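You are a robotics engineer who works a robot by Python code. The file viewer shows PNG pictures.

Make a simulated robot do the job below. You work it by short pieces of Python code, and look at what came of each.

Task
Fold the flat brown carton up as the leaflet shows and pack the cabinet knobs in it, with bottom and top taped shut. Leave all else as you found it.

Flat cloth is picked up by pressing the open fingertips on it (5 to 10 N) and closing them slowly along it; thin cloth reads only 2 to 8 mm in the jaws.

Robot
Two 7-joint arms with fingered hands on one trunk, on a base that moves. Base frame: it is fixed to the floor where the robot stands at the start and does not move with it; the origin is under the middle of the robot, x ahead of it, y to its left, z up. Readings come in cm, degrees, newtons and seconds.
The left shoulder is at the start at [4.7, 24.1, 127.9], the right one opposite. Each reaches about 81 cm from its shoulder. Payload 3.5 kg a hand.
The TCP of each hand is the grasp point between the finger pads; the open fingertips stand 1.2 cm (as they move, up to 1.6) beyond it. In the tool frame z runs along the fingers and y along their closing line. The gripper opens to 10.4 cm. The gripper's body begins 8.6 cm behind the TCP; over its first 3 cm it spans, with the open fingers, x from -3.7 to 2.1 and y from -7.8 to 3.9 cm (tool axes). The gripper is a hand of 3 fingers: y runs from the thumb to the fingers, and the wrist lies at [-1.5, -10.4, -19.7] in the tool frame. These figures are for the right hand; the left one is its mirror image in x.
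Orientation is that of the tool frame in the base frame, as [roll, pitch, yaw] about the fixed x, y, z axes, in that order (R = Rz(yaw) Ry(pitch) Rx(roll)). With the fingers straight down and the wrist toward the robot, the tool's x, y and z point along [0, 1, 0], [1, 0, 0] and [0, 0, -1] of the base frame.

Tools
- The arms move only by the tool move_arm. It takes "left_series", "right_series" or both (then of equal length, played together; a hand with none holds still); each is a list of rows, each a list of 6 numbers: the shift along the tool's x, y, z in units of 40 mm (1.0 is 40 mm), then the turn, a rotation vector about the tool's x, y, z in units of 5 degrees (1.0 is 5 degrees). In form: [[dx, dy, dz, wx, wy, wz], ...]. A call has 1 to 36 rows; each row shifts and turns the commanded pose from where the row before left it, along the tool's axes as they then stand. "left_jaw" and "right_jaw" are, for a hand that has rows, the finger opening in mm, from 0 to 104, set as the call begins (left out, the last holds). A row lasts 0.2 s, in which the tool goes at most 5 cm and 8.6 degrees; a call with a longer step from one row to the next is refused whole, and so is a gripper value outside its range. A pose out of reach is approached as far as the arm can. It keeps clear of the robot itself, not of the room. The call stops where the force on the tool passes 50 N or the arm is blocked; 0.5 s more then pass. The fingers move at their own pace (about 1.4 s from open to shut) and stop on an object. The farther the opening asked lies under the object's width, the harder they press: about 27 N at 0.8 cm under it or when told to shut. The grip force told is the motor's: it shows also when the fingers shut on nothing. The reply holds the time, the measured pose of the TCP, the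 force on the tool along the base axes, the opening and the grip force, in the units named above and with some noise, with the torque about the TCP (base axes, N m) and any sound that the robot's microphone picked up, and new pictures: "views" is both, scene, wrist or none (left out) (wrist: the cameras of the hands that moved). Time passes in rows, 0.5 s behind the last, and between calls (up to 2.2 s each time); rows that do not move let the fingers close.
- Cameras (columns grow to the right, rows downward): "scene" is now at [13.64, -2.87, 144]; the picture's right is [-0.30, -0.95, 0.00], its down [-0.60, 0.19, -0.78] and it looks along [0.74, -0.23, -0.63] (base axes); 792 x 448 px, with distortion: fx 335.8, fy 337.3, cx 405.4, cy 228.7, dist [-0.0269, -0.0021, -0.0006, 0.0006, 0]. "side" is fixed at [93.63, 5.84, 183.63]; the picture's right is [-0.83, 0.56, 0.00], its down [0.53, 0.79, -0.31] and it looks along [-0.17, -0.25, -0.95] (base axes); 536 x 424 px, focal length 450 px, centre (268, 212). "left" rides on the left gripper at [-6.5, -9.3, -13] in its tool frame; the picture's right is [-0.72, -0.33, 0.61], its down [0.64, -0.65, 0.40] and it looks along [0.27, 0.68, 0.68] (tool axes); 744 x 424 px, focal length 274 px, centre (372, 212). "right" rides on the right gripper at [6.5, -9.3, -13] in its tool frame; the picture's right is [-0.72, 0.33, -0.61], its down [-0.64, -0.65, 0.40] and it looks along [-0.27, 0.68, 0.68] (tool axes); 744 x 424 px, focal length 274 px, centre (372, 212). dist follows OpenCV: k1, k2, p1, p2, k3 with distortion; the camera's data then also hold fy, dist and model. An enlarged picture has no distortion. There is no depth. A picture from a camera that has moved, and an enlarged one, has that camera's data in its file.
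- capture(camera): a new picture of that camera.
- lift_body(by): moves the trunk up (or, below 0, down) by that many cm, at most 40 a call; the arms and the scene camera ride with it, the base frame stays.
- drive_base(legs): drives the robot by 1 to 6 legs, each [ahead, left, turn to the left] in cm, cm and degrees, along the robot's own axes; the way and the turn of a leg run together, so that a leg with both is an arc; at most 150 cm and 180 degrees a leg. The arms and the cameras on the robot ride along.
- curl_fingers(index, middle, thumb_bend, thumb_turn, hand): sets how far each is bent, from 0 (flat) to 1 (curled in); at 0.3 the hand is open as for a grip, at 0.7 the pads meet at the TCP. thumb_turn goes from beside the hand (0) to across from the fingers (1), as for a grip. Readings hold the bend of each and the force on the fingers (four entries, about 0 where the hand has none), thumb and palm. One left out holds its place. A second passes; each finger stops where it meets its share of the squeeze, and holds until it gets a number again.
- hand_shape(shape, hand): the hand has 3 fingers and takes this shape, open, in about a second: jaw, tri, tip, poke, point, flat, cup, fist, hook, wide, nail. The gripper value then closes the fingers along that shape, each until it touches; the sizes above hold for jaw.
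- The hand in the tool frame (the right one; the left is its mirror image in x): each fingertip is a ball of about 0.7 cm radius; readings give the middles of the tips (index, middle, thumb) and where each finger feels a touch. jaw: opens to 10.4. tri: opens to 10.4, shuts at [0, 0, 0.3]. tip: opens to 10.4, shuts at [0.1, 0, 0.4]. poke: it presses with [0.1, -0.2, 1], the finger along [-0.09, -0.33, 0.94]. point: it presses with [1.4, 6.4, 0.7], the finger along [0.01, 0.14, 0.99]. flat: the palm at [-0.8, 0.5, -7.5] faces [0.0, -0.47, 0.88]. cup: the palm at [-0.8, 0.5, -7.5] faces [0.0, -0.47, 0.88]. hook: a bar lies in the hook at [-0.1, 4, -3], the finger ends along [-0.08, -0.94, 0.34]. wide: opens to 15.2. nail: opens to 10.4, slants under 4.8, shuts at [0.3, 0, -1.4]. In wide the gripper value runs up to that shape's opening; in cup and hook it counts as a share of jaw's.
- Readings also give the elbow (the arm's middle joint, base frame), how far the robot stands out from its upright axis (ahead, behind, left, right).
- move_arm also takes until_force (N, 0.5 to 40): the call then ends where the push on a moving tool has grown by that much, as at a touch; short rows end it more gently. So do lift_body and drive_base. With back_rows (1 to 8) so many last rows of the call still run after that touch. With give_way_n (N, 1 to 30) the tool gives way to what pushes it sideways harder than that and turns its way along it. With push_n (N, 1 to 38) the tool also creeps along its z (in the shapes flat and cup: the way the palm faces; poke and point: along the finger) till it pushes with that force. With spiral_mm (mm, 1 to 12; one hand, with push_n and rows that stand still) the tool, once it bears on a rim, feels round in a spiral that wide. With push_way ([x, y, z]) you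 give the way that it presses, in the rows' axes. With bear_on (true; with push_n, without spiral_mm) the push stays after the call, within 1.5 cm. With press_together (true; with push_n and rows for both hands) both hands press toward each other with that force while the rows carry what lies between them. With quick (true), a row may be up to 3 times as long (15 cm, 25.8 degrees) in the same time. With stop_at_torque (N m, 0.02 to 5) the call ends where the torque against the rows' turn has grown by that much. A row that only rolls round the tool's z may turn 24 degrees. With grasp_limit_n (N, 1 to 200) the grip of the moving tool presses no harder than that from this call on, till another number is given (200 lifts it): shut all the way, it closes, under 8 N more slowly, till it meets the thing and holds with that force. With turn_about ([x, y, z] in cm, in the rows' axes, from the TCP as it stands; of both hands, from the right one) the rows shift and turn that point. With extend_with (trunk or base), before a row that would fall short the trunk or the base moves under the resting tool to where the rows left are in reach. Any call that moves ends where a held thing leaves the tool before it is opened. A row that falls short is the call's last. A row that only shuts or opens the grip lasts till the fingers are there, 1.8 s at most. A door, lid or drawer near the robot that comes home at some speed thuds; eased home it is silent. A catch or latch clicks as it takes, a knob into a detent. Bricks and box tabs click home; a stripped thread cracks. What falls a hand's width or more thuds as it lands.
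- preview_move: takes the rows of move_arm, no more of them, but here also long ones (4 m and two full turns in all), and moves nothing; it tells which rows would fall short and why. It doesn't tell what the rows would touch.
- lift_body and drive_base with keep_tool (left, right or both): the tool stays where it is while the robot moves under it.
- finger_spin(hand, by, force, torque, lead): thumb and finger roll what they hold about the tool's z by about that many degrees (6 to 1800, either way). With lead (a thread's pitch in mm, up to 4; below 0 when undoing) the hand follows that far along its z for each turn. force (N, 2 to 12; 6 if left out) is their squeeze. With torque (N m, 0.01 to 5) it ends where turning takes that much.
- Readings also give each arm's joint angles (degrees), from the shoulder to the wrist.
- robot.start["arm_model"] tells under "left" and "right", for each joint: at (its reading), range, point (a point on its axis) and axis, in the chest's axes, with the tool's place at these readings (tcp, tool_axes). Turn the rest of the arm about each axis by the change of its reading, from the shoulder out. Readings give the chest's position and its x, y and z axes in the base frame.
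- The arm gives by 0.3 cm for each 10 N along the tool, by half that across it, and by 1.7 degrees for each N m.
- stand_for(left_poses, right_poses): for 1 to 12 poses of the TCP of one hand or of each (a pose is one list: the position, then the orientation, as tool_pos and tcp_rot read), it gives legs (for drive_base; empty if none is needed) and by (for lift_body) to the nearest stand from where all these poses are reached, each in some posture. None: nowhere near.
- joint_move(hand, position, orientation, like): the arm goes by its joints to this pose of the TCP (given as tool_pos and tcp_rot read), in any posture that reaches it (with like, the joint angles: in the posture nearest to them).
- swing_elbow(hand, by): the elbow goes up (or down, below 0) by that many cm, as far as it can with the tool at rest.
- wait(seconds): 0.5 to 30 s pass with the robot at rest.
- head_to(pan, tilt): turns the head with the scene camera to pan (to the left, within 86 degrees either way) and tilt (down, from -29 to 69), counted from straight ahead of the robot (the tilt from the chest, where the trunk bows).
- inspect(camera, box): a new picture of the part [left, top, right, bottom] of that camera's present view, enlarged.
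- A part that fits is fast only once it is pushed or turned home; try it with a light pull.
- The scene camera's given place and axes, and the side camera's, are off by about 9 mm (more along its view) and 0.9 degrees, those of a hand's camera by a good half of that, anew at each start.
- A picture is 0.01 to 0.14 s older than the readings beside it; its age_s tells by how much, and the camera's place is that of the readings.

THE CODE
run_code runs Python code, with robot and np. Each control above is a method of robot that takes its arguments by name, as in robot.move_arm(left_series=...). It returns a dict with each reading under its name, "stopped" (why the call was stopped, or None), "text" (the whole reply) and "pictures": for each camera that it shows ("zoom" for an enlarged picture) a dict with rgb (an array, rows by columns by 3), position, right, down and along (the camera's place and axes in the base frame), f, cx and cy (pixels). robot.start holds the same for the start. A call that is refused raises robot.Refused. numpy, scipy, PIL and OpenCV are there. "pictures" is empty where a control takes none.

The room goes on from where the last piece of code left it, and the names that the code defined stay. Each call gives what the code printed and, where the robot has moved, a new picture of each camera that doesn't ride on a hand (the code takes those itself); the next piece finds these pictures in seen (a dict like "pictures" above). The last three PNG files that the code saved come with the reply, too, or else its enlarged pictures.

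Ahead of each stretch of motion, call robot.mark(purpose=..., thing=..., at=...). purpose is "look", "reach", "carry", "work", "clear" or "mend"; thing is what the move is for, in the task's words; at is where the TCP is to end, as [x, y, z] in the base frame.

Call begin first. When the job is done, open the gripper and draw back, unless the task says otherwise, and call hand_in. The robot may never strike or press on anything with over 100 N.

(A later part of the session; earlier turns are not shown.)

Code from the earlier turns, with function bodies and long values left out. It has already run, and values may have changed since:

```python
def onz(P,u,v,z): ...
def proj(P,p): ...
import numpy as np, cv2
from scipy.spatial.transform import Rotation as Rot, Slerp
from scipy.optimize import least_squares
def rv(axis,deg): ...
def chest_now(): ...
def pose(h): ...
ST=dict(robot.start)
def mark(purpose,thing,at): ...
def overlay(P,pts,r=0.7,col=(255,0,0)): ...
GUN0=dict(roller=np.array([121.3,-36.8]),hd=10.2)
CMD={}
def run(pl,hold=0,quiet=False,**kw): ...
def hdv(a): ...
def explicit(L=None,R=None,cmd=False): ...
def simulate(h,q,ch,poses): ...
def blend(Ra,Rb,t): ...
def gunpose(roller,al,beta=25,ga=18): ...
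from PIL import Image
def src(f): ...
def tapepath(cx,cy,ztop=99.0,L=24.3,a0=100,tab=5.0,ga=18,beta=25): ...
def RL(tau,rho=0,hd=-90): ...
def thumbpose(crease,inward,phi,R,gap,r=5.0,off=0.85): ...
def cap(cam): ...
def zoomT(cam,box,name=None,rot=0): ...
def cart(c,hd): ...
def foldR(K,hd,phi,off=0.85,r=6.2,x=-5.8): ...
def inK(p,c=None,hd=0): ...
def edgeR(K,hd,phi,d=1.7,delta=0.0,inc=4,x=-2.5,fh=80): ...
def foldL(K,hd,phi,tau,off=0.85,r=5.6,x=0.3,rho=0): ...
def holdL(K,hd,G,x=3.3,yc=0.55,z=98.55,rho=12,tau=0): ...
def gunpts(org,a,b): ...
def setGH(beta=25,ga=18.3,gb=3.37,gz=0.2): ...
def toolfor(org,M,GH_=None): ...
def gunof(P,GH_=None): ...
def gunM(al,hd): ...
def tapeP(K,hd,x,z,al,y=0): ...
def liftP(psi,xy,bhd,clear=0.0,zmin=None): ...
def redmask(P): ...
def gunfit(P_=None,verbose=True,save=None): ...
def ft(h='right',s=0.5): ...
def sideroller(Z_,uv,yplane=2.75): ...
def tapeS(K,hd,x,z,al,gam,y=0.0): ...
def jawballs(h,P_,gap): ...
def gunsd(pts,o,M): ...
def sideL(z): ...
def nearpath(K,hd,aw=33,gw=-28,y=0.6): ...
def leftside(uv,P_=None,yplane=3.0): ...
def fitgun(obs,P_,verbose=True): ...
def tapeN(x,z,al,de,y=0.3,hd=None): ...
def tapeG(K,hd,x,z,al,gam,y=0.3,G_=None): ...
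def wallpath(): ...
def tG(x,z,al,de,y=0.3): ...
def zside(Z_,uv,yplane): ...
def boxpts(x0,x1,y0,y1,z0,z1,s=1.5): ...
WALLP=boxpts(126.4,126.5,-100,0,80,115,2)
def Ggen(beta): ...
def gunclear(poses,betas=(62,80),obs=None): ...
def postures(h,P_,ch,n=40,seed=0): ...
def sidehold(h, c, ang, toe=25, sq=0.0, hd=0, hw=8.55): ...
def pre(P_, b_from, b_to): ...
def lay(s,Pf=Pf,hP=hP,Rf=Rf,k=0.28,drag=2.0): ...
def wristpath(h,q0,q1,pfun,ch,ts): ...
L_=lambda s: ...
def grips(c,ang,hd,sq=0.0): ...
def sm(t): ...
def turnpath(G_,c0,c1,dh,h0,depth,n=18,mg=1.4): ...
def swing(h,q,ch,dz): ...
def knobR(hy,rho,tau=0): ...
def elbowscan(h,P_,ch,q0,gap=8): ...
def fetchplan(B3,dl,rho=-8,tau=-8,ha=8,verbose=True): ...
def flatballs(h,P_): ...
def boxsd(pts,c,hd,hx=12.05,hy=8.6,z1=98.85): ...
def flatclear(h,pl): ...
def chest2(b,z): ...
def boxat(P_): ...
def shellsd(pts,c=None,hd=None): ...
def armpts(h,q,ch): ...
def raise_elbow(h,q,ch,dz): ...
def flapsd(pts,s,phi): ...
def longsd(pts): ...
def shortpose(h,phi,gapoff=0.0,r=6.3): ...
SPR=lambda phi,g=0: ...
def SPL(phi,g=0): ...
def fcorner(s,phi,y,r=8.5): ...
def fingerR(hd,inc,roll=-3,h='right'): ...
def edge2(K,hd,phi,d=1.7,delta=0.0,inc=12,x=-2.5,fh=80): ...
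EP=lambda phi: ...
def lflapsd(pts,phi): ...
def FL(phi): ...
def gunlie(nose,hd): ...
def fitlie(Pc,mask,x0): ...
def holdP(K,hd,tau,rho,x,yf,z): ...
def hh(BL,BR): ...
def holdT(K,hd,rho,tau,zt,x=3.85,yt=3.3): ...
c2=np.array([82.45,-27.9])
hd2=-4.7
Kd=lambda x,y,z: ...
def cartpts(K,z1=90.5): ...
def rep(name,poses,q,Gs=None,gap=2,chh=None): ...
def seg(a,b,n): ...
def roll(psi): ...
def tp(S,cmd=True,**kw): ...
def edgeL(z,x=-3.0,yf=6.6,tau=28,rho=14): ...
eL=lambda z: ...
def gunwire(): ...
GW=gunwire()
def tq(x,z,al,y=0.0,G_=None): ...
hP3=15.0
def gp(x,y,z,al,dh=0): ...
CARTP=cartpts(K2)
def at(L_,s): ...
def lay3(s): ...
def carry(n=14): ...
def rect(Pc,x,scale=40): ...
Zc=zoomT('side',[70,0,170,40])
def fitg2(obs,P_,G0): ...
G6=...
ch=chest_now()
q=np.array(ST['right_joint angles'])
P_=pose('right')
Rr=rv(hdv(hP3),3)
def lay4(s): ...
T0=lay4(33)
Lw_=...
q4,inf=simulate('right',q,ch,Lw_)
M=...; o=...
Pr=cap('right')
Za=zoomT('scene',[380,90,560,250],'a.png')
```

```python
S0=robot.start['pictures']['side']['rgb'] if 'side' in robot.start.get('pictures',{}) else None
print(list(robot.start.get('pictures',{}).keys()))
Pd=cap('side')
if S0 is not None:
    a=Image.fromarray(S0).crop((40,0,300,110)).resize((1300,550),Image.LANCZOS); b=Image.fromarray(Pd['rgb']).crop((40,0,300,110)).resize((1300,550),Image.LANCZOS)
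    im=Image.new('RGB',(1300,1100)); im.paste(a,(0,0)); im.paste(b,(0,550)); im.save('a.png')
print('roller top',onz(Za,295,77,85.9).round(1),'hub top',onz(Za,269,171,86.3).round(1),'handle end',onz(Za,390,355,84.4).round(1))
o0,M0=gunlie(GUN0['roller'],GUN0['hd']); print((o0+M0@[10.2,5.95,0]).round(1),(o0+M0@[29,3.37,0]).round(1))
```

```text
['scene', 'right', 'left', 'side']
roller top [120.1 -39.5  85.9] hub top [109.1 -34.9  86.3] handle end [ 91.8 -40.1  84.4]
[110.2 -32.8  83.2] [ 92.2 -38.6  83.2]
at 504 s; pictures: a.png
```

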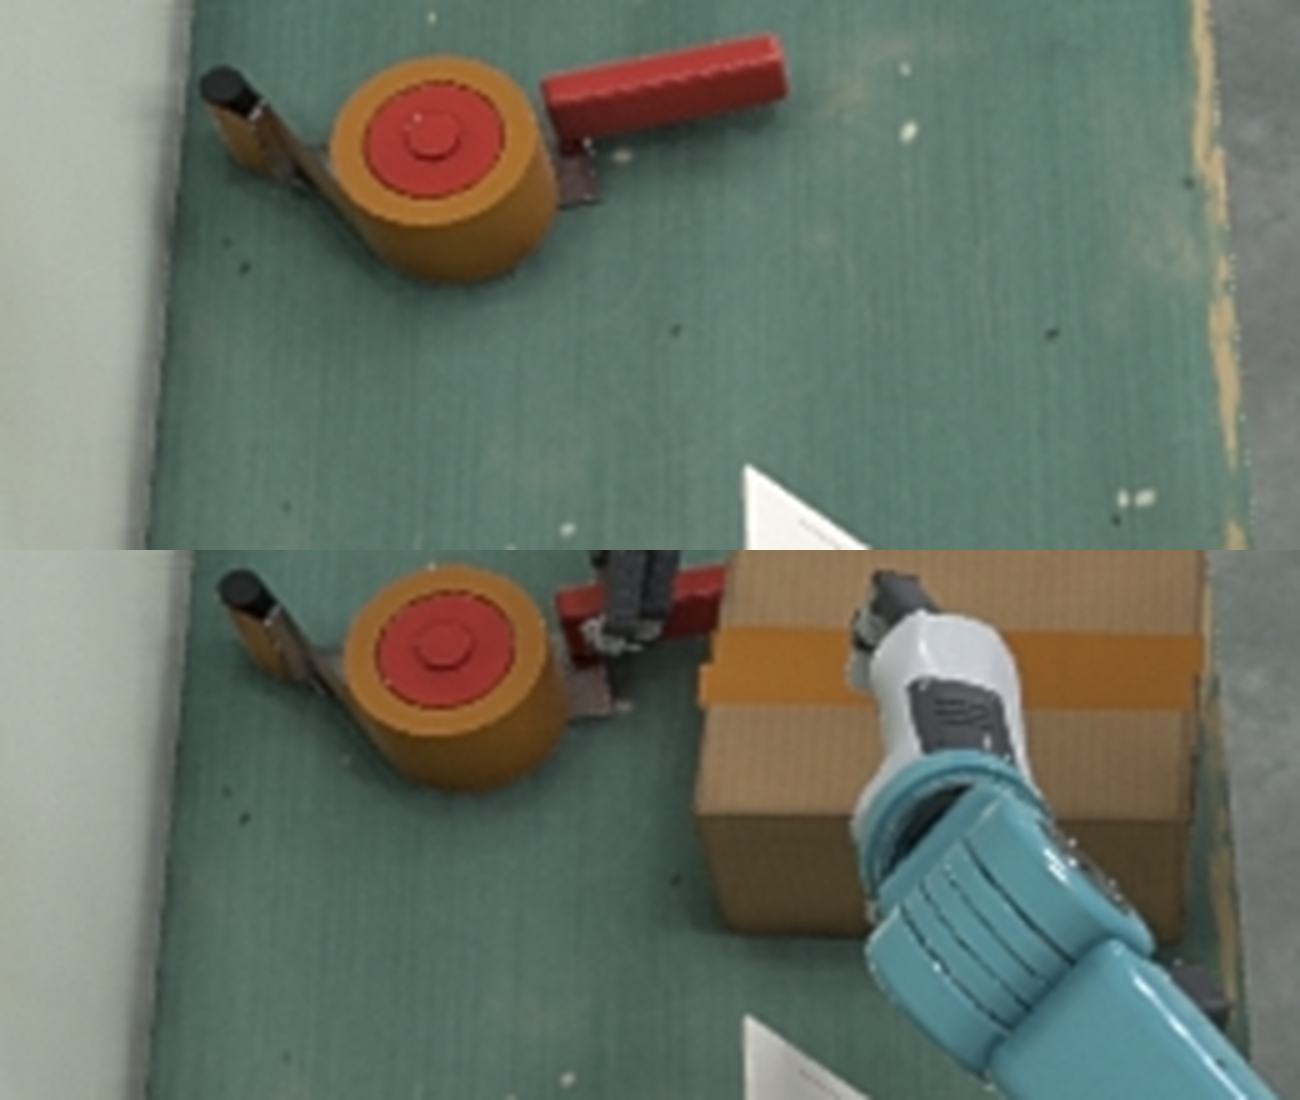

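```python
ch=chest_now(); q=np.array(ST['right_joint angles']); P_=pose('right'); p0,R0=CMD['right']
up=[(p0+np.array(d),R0) for d in ((0,0,0.6),(0.1,0,2.2),(0.2,-0.1,4.8),(0.1,-0.2,8.0),(-0.5,-0.4,11.5),(-1.8,-0.7,15.0),(-3.9,-1.0,18.2),(-6.7,-1.3,21.0),(-9.9,-1.5,23.2),(-13.0,-1.6,24.7),(-15.5,-1.6,25.6),(-17.2,-1.6,26.0),(-17.8,-1.6,26.1))]
q4,inf=simulate('right',q,ch,up); print(np.round(q4),inf)
print([round(float((boxsd(c,c2,hd2,z1=90.5)-r_).min()),1) for c,r_ in (jawballs('right',P,4.5) for P in up)], hh(jawballs('left',pose('left'),7.5),jawballs('right',up[-1],4.5)))
assert inf['err']<0.05
mark('clear','tape gun',up[-1][0])
r=run(explicit(None,[(p0+np.array([0,0,-0.1]),R0)]*2,cmd=True),right_jaw=45,quiet=True)
print(ST['right_finger_gap'],ST['right_finger forces'],ST['right_ft_force'],r['stopped'])
if ST['right_finger_gap']>3.8 and max(ST['right_finger forces'])<2:
    r=run(explicit(None,up,cmd=True))
```

```text
[ 115.   71. -106.  122.  -55.   51.  106.] {'step': 9, 'margin': 22, 'err': 0.0, 'min6': 50, 'worst': ('table', 5.5, 'fing')}
[2.1, 2.5, 3.4, 4.7, 6.1, 7.8, 10.0, 12.6, 14.8, 16.3, 17.2, 17.6, 17.7] 24.929174340133013
4.5 [0.1, 0.0, 0.0, 0.0, 0.1, 0.1] [-0.1, 0.9, 1.5] None
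t 508.9 stopped: None base [ 44.  -20.1  -1.9] chest z 124.44
right p [ 83.41 -40.8  109.78] z [ 0.36  0.15 -0.92] y [-0.26  0.97  0.05] F [-0.4 -0.3 -0.1] M [0.02 0.01 0.01] gap 4.5 grip 0.1
   q [ 118.   70. -108.  122.  -55.   51.  106.] elbow [ 59.9 -72.4 128.2] ff [0.0, 0.0, 0.0, 0.0, 0.0, 0.0] ('rack', 19.4, 'cam')
  > right joints allow a turn about the tool's z of: [40.0, -190.0]
  > stops so far: 1, the hardest at 54 N
at 509 s; pictures: scene, side
```

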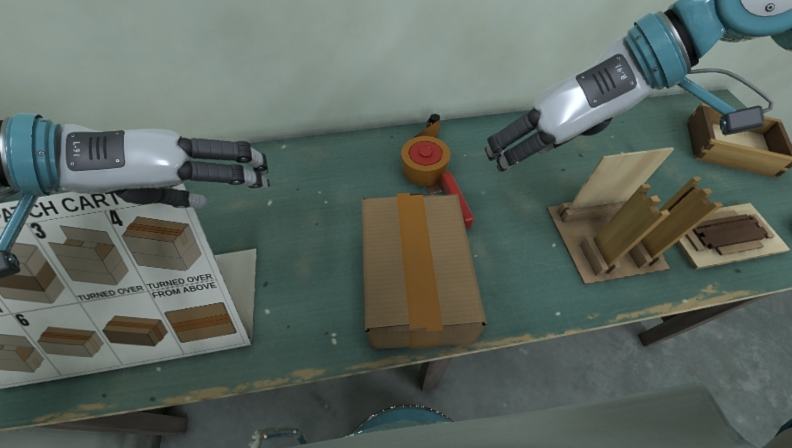

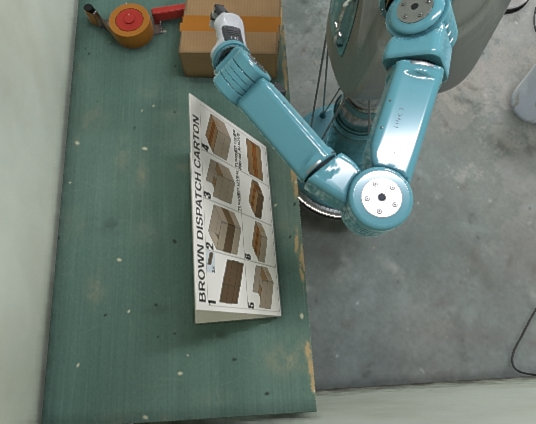

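```python
Ps=cap('scene'); Pd=cap('side'); s0=robot.start['pictures']
im=Image.new('RGB',(792+536,448*2))
im.paste(Image.fromarray(s0['scene']['rgb']),(0,0)); im.paste(Image.fromarray(s0['side']['rgb']),(792,0)); im.paste(Image.fromarray(Ps['rgb']),(0,448)); im.paste(Image.fromarray(Pd['rgb']),(792,448)); im.save('a.png')
Z1=zoomT('side',[185,85,295,330]); Image.fromarray(np.rot90(Z1['rgb'],-1).copy()).resize((1060,1340)).save('b.png')
Z2=zoomT('scene',[330,100,520,360]); Image.fromarray(Z2['rgb']).resize((1584,894)).save('c.png')
print('roller',onz(Ps,434,118,85.9).round(1))
```

```text
roller [119.7 -39.3  85.9]
at 509 s; pictures: a.png, b.png, c.png
```

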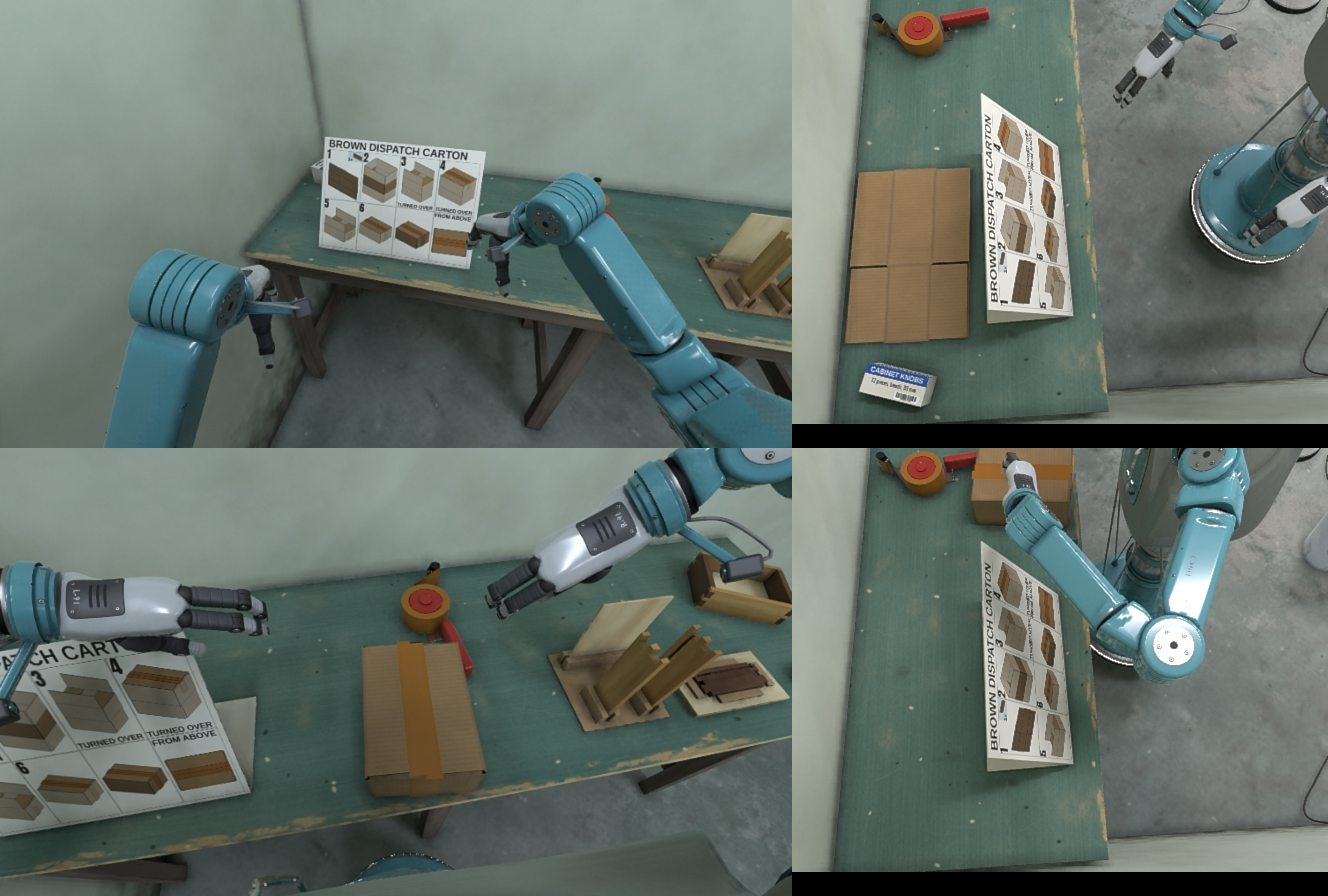

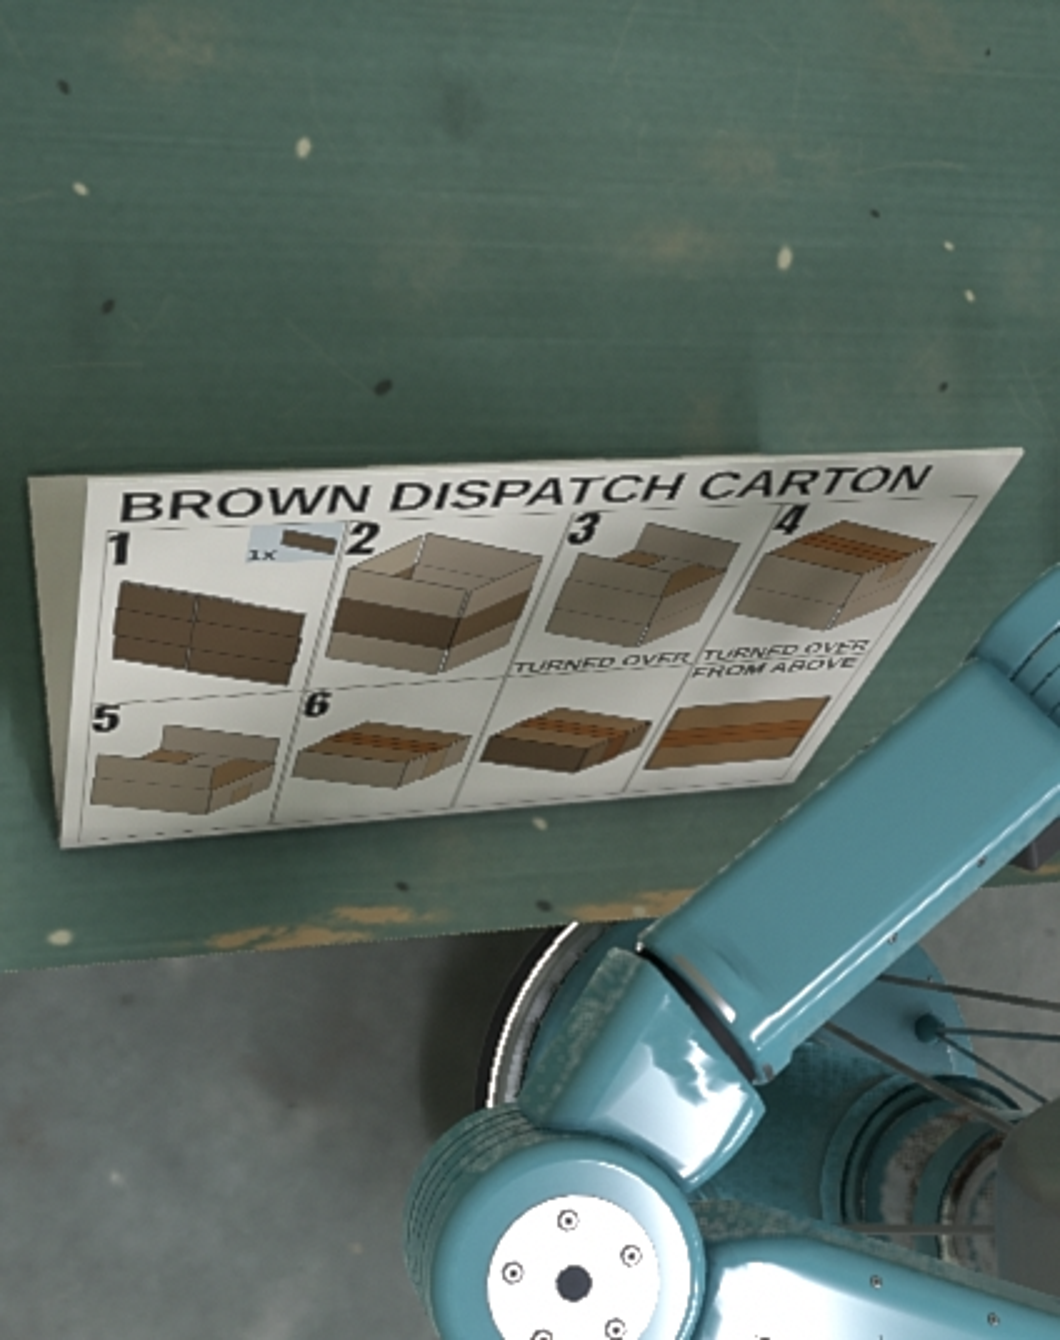

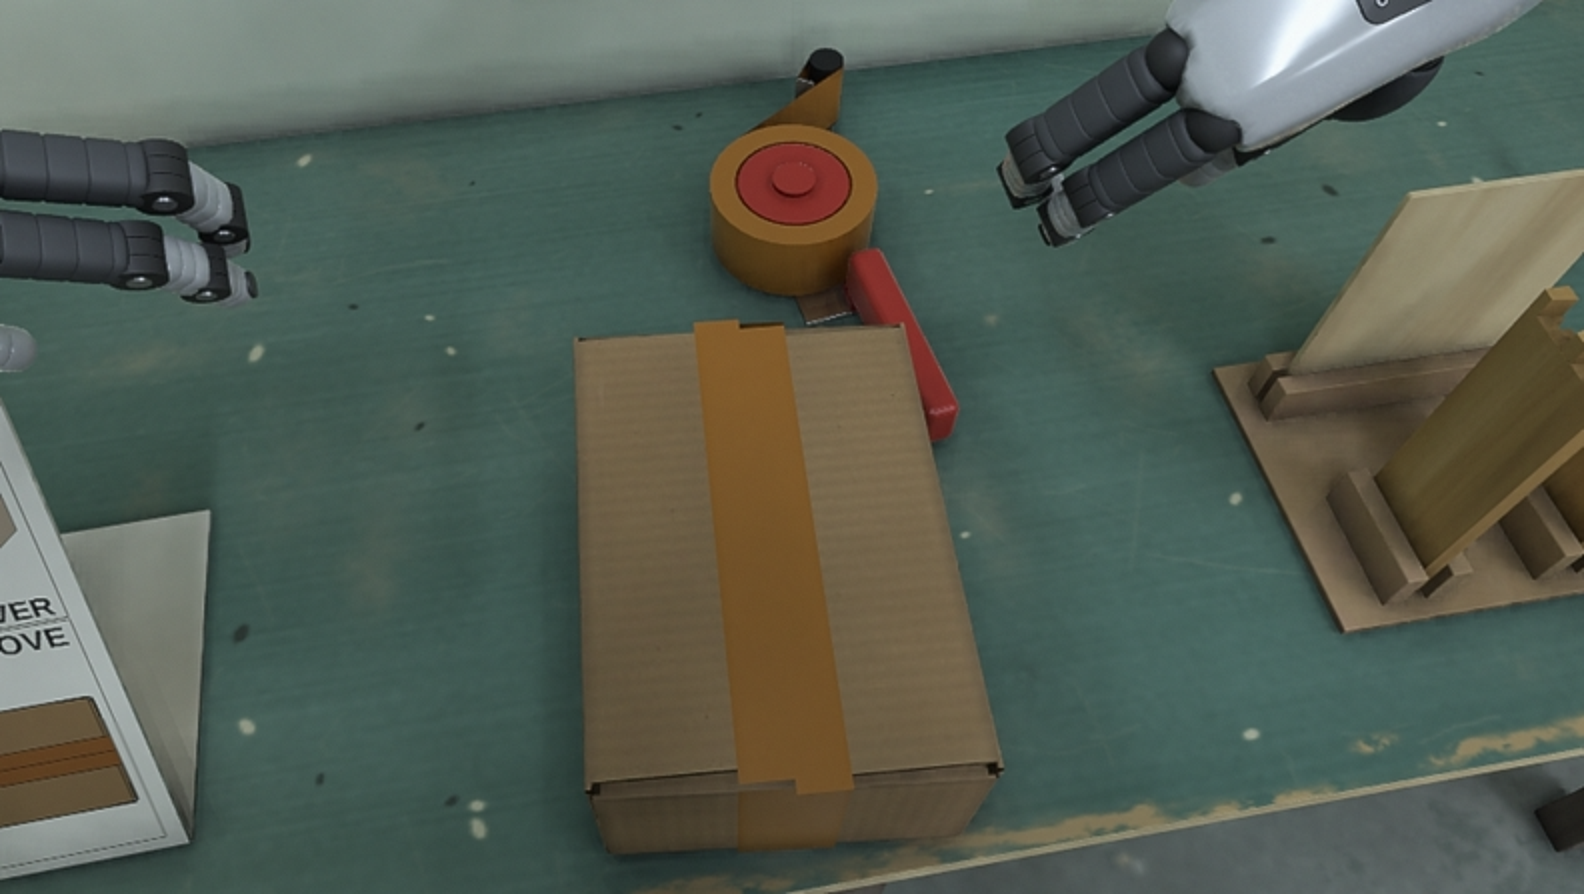

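Request:
hand_in()

```text
Handed in.
```

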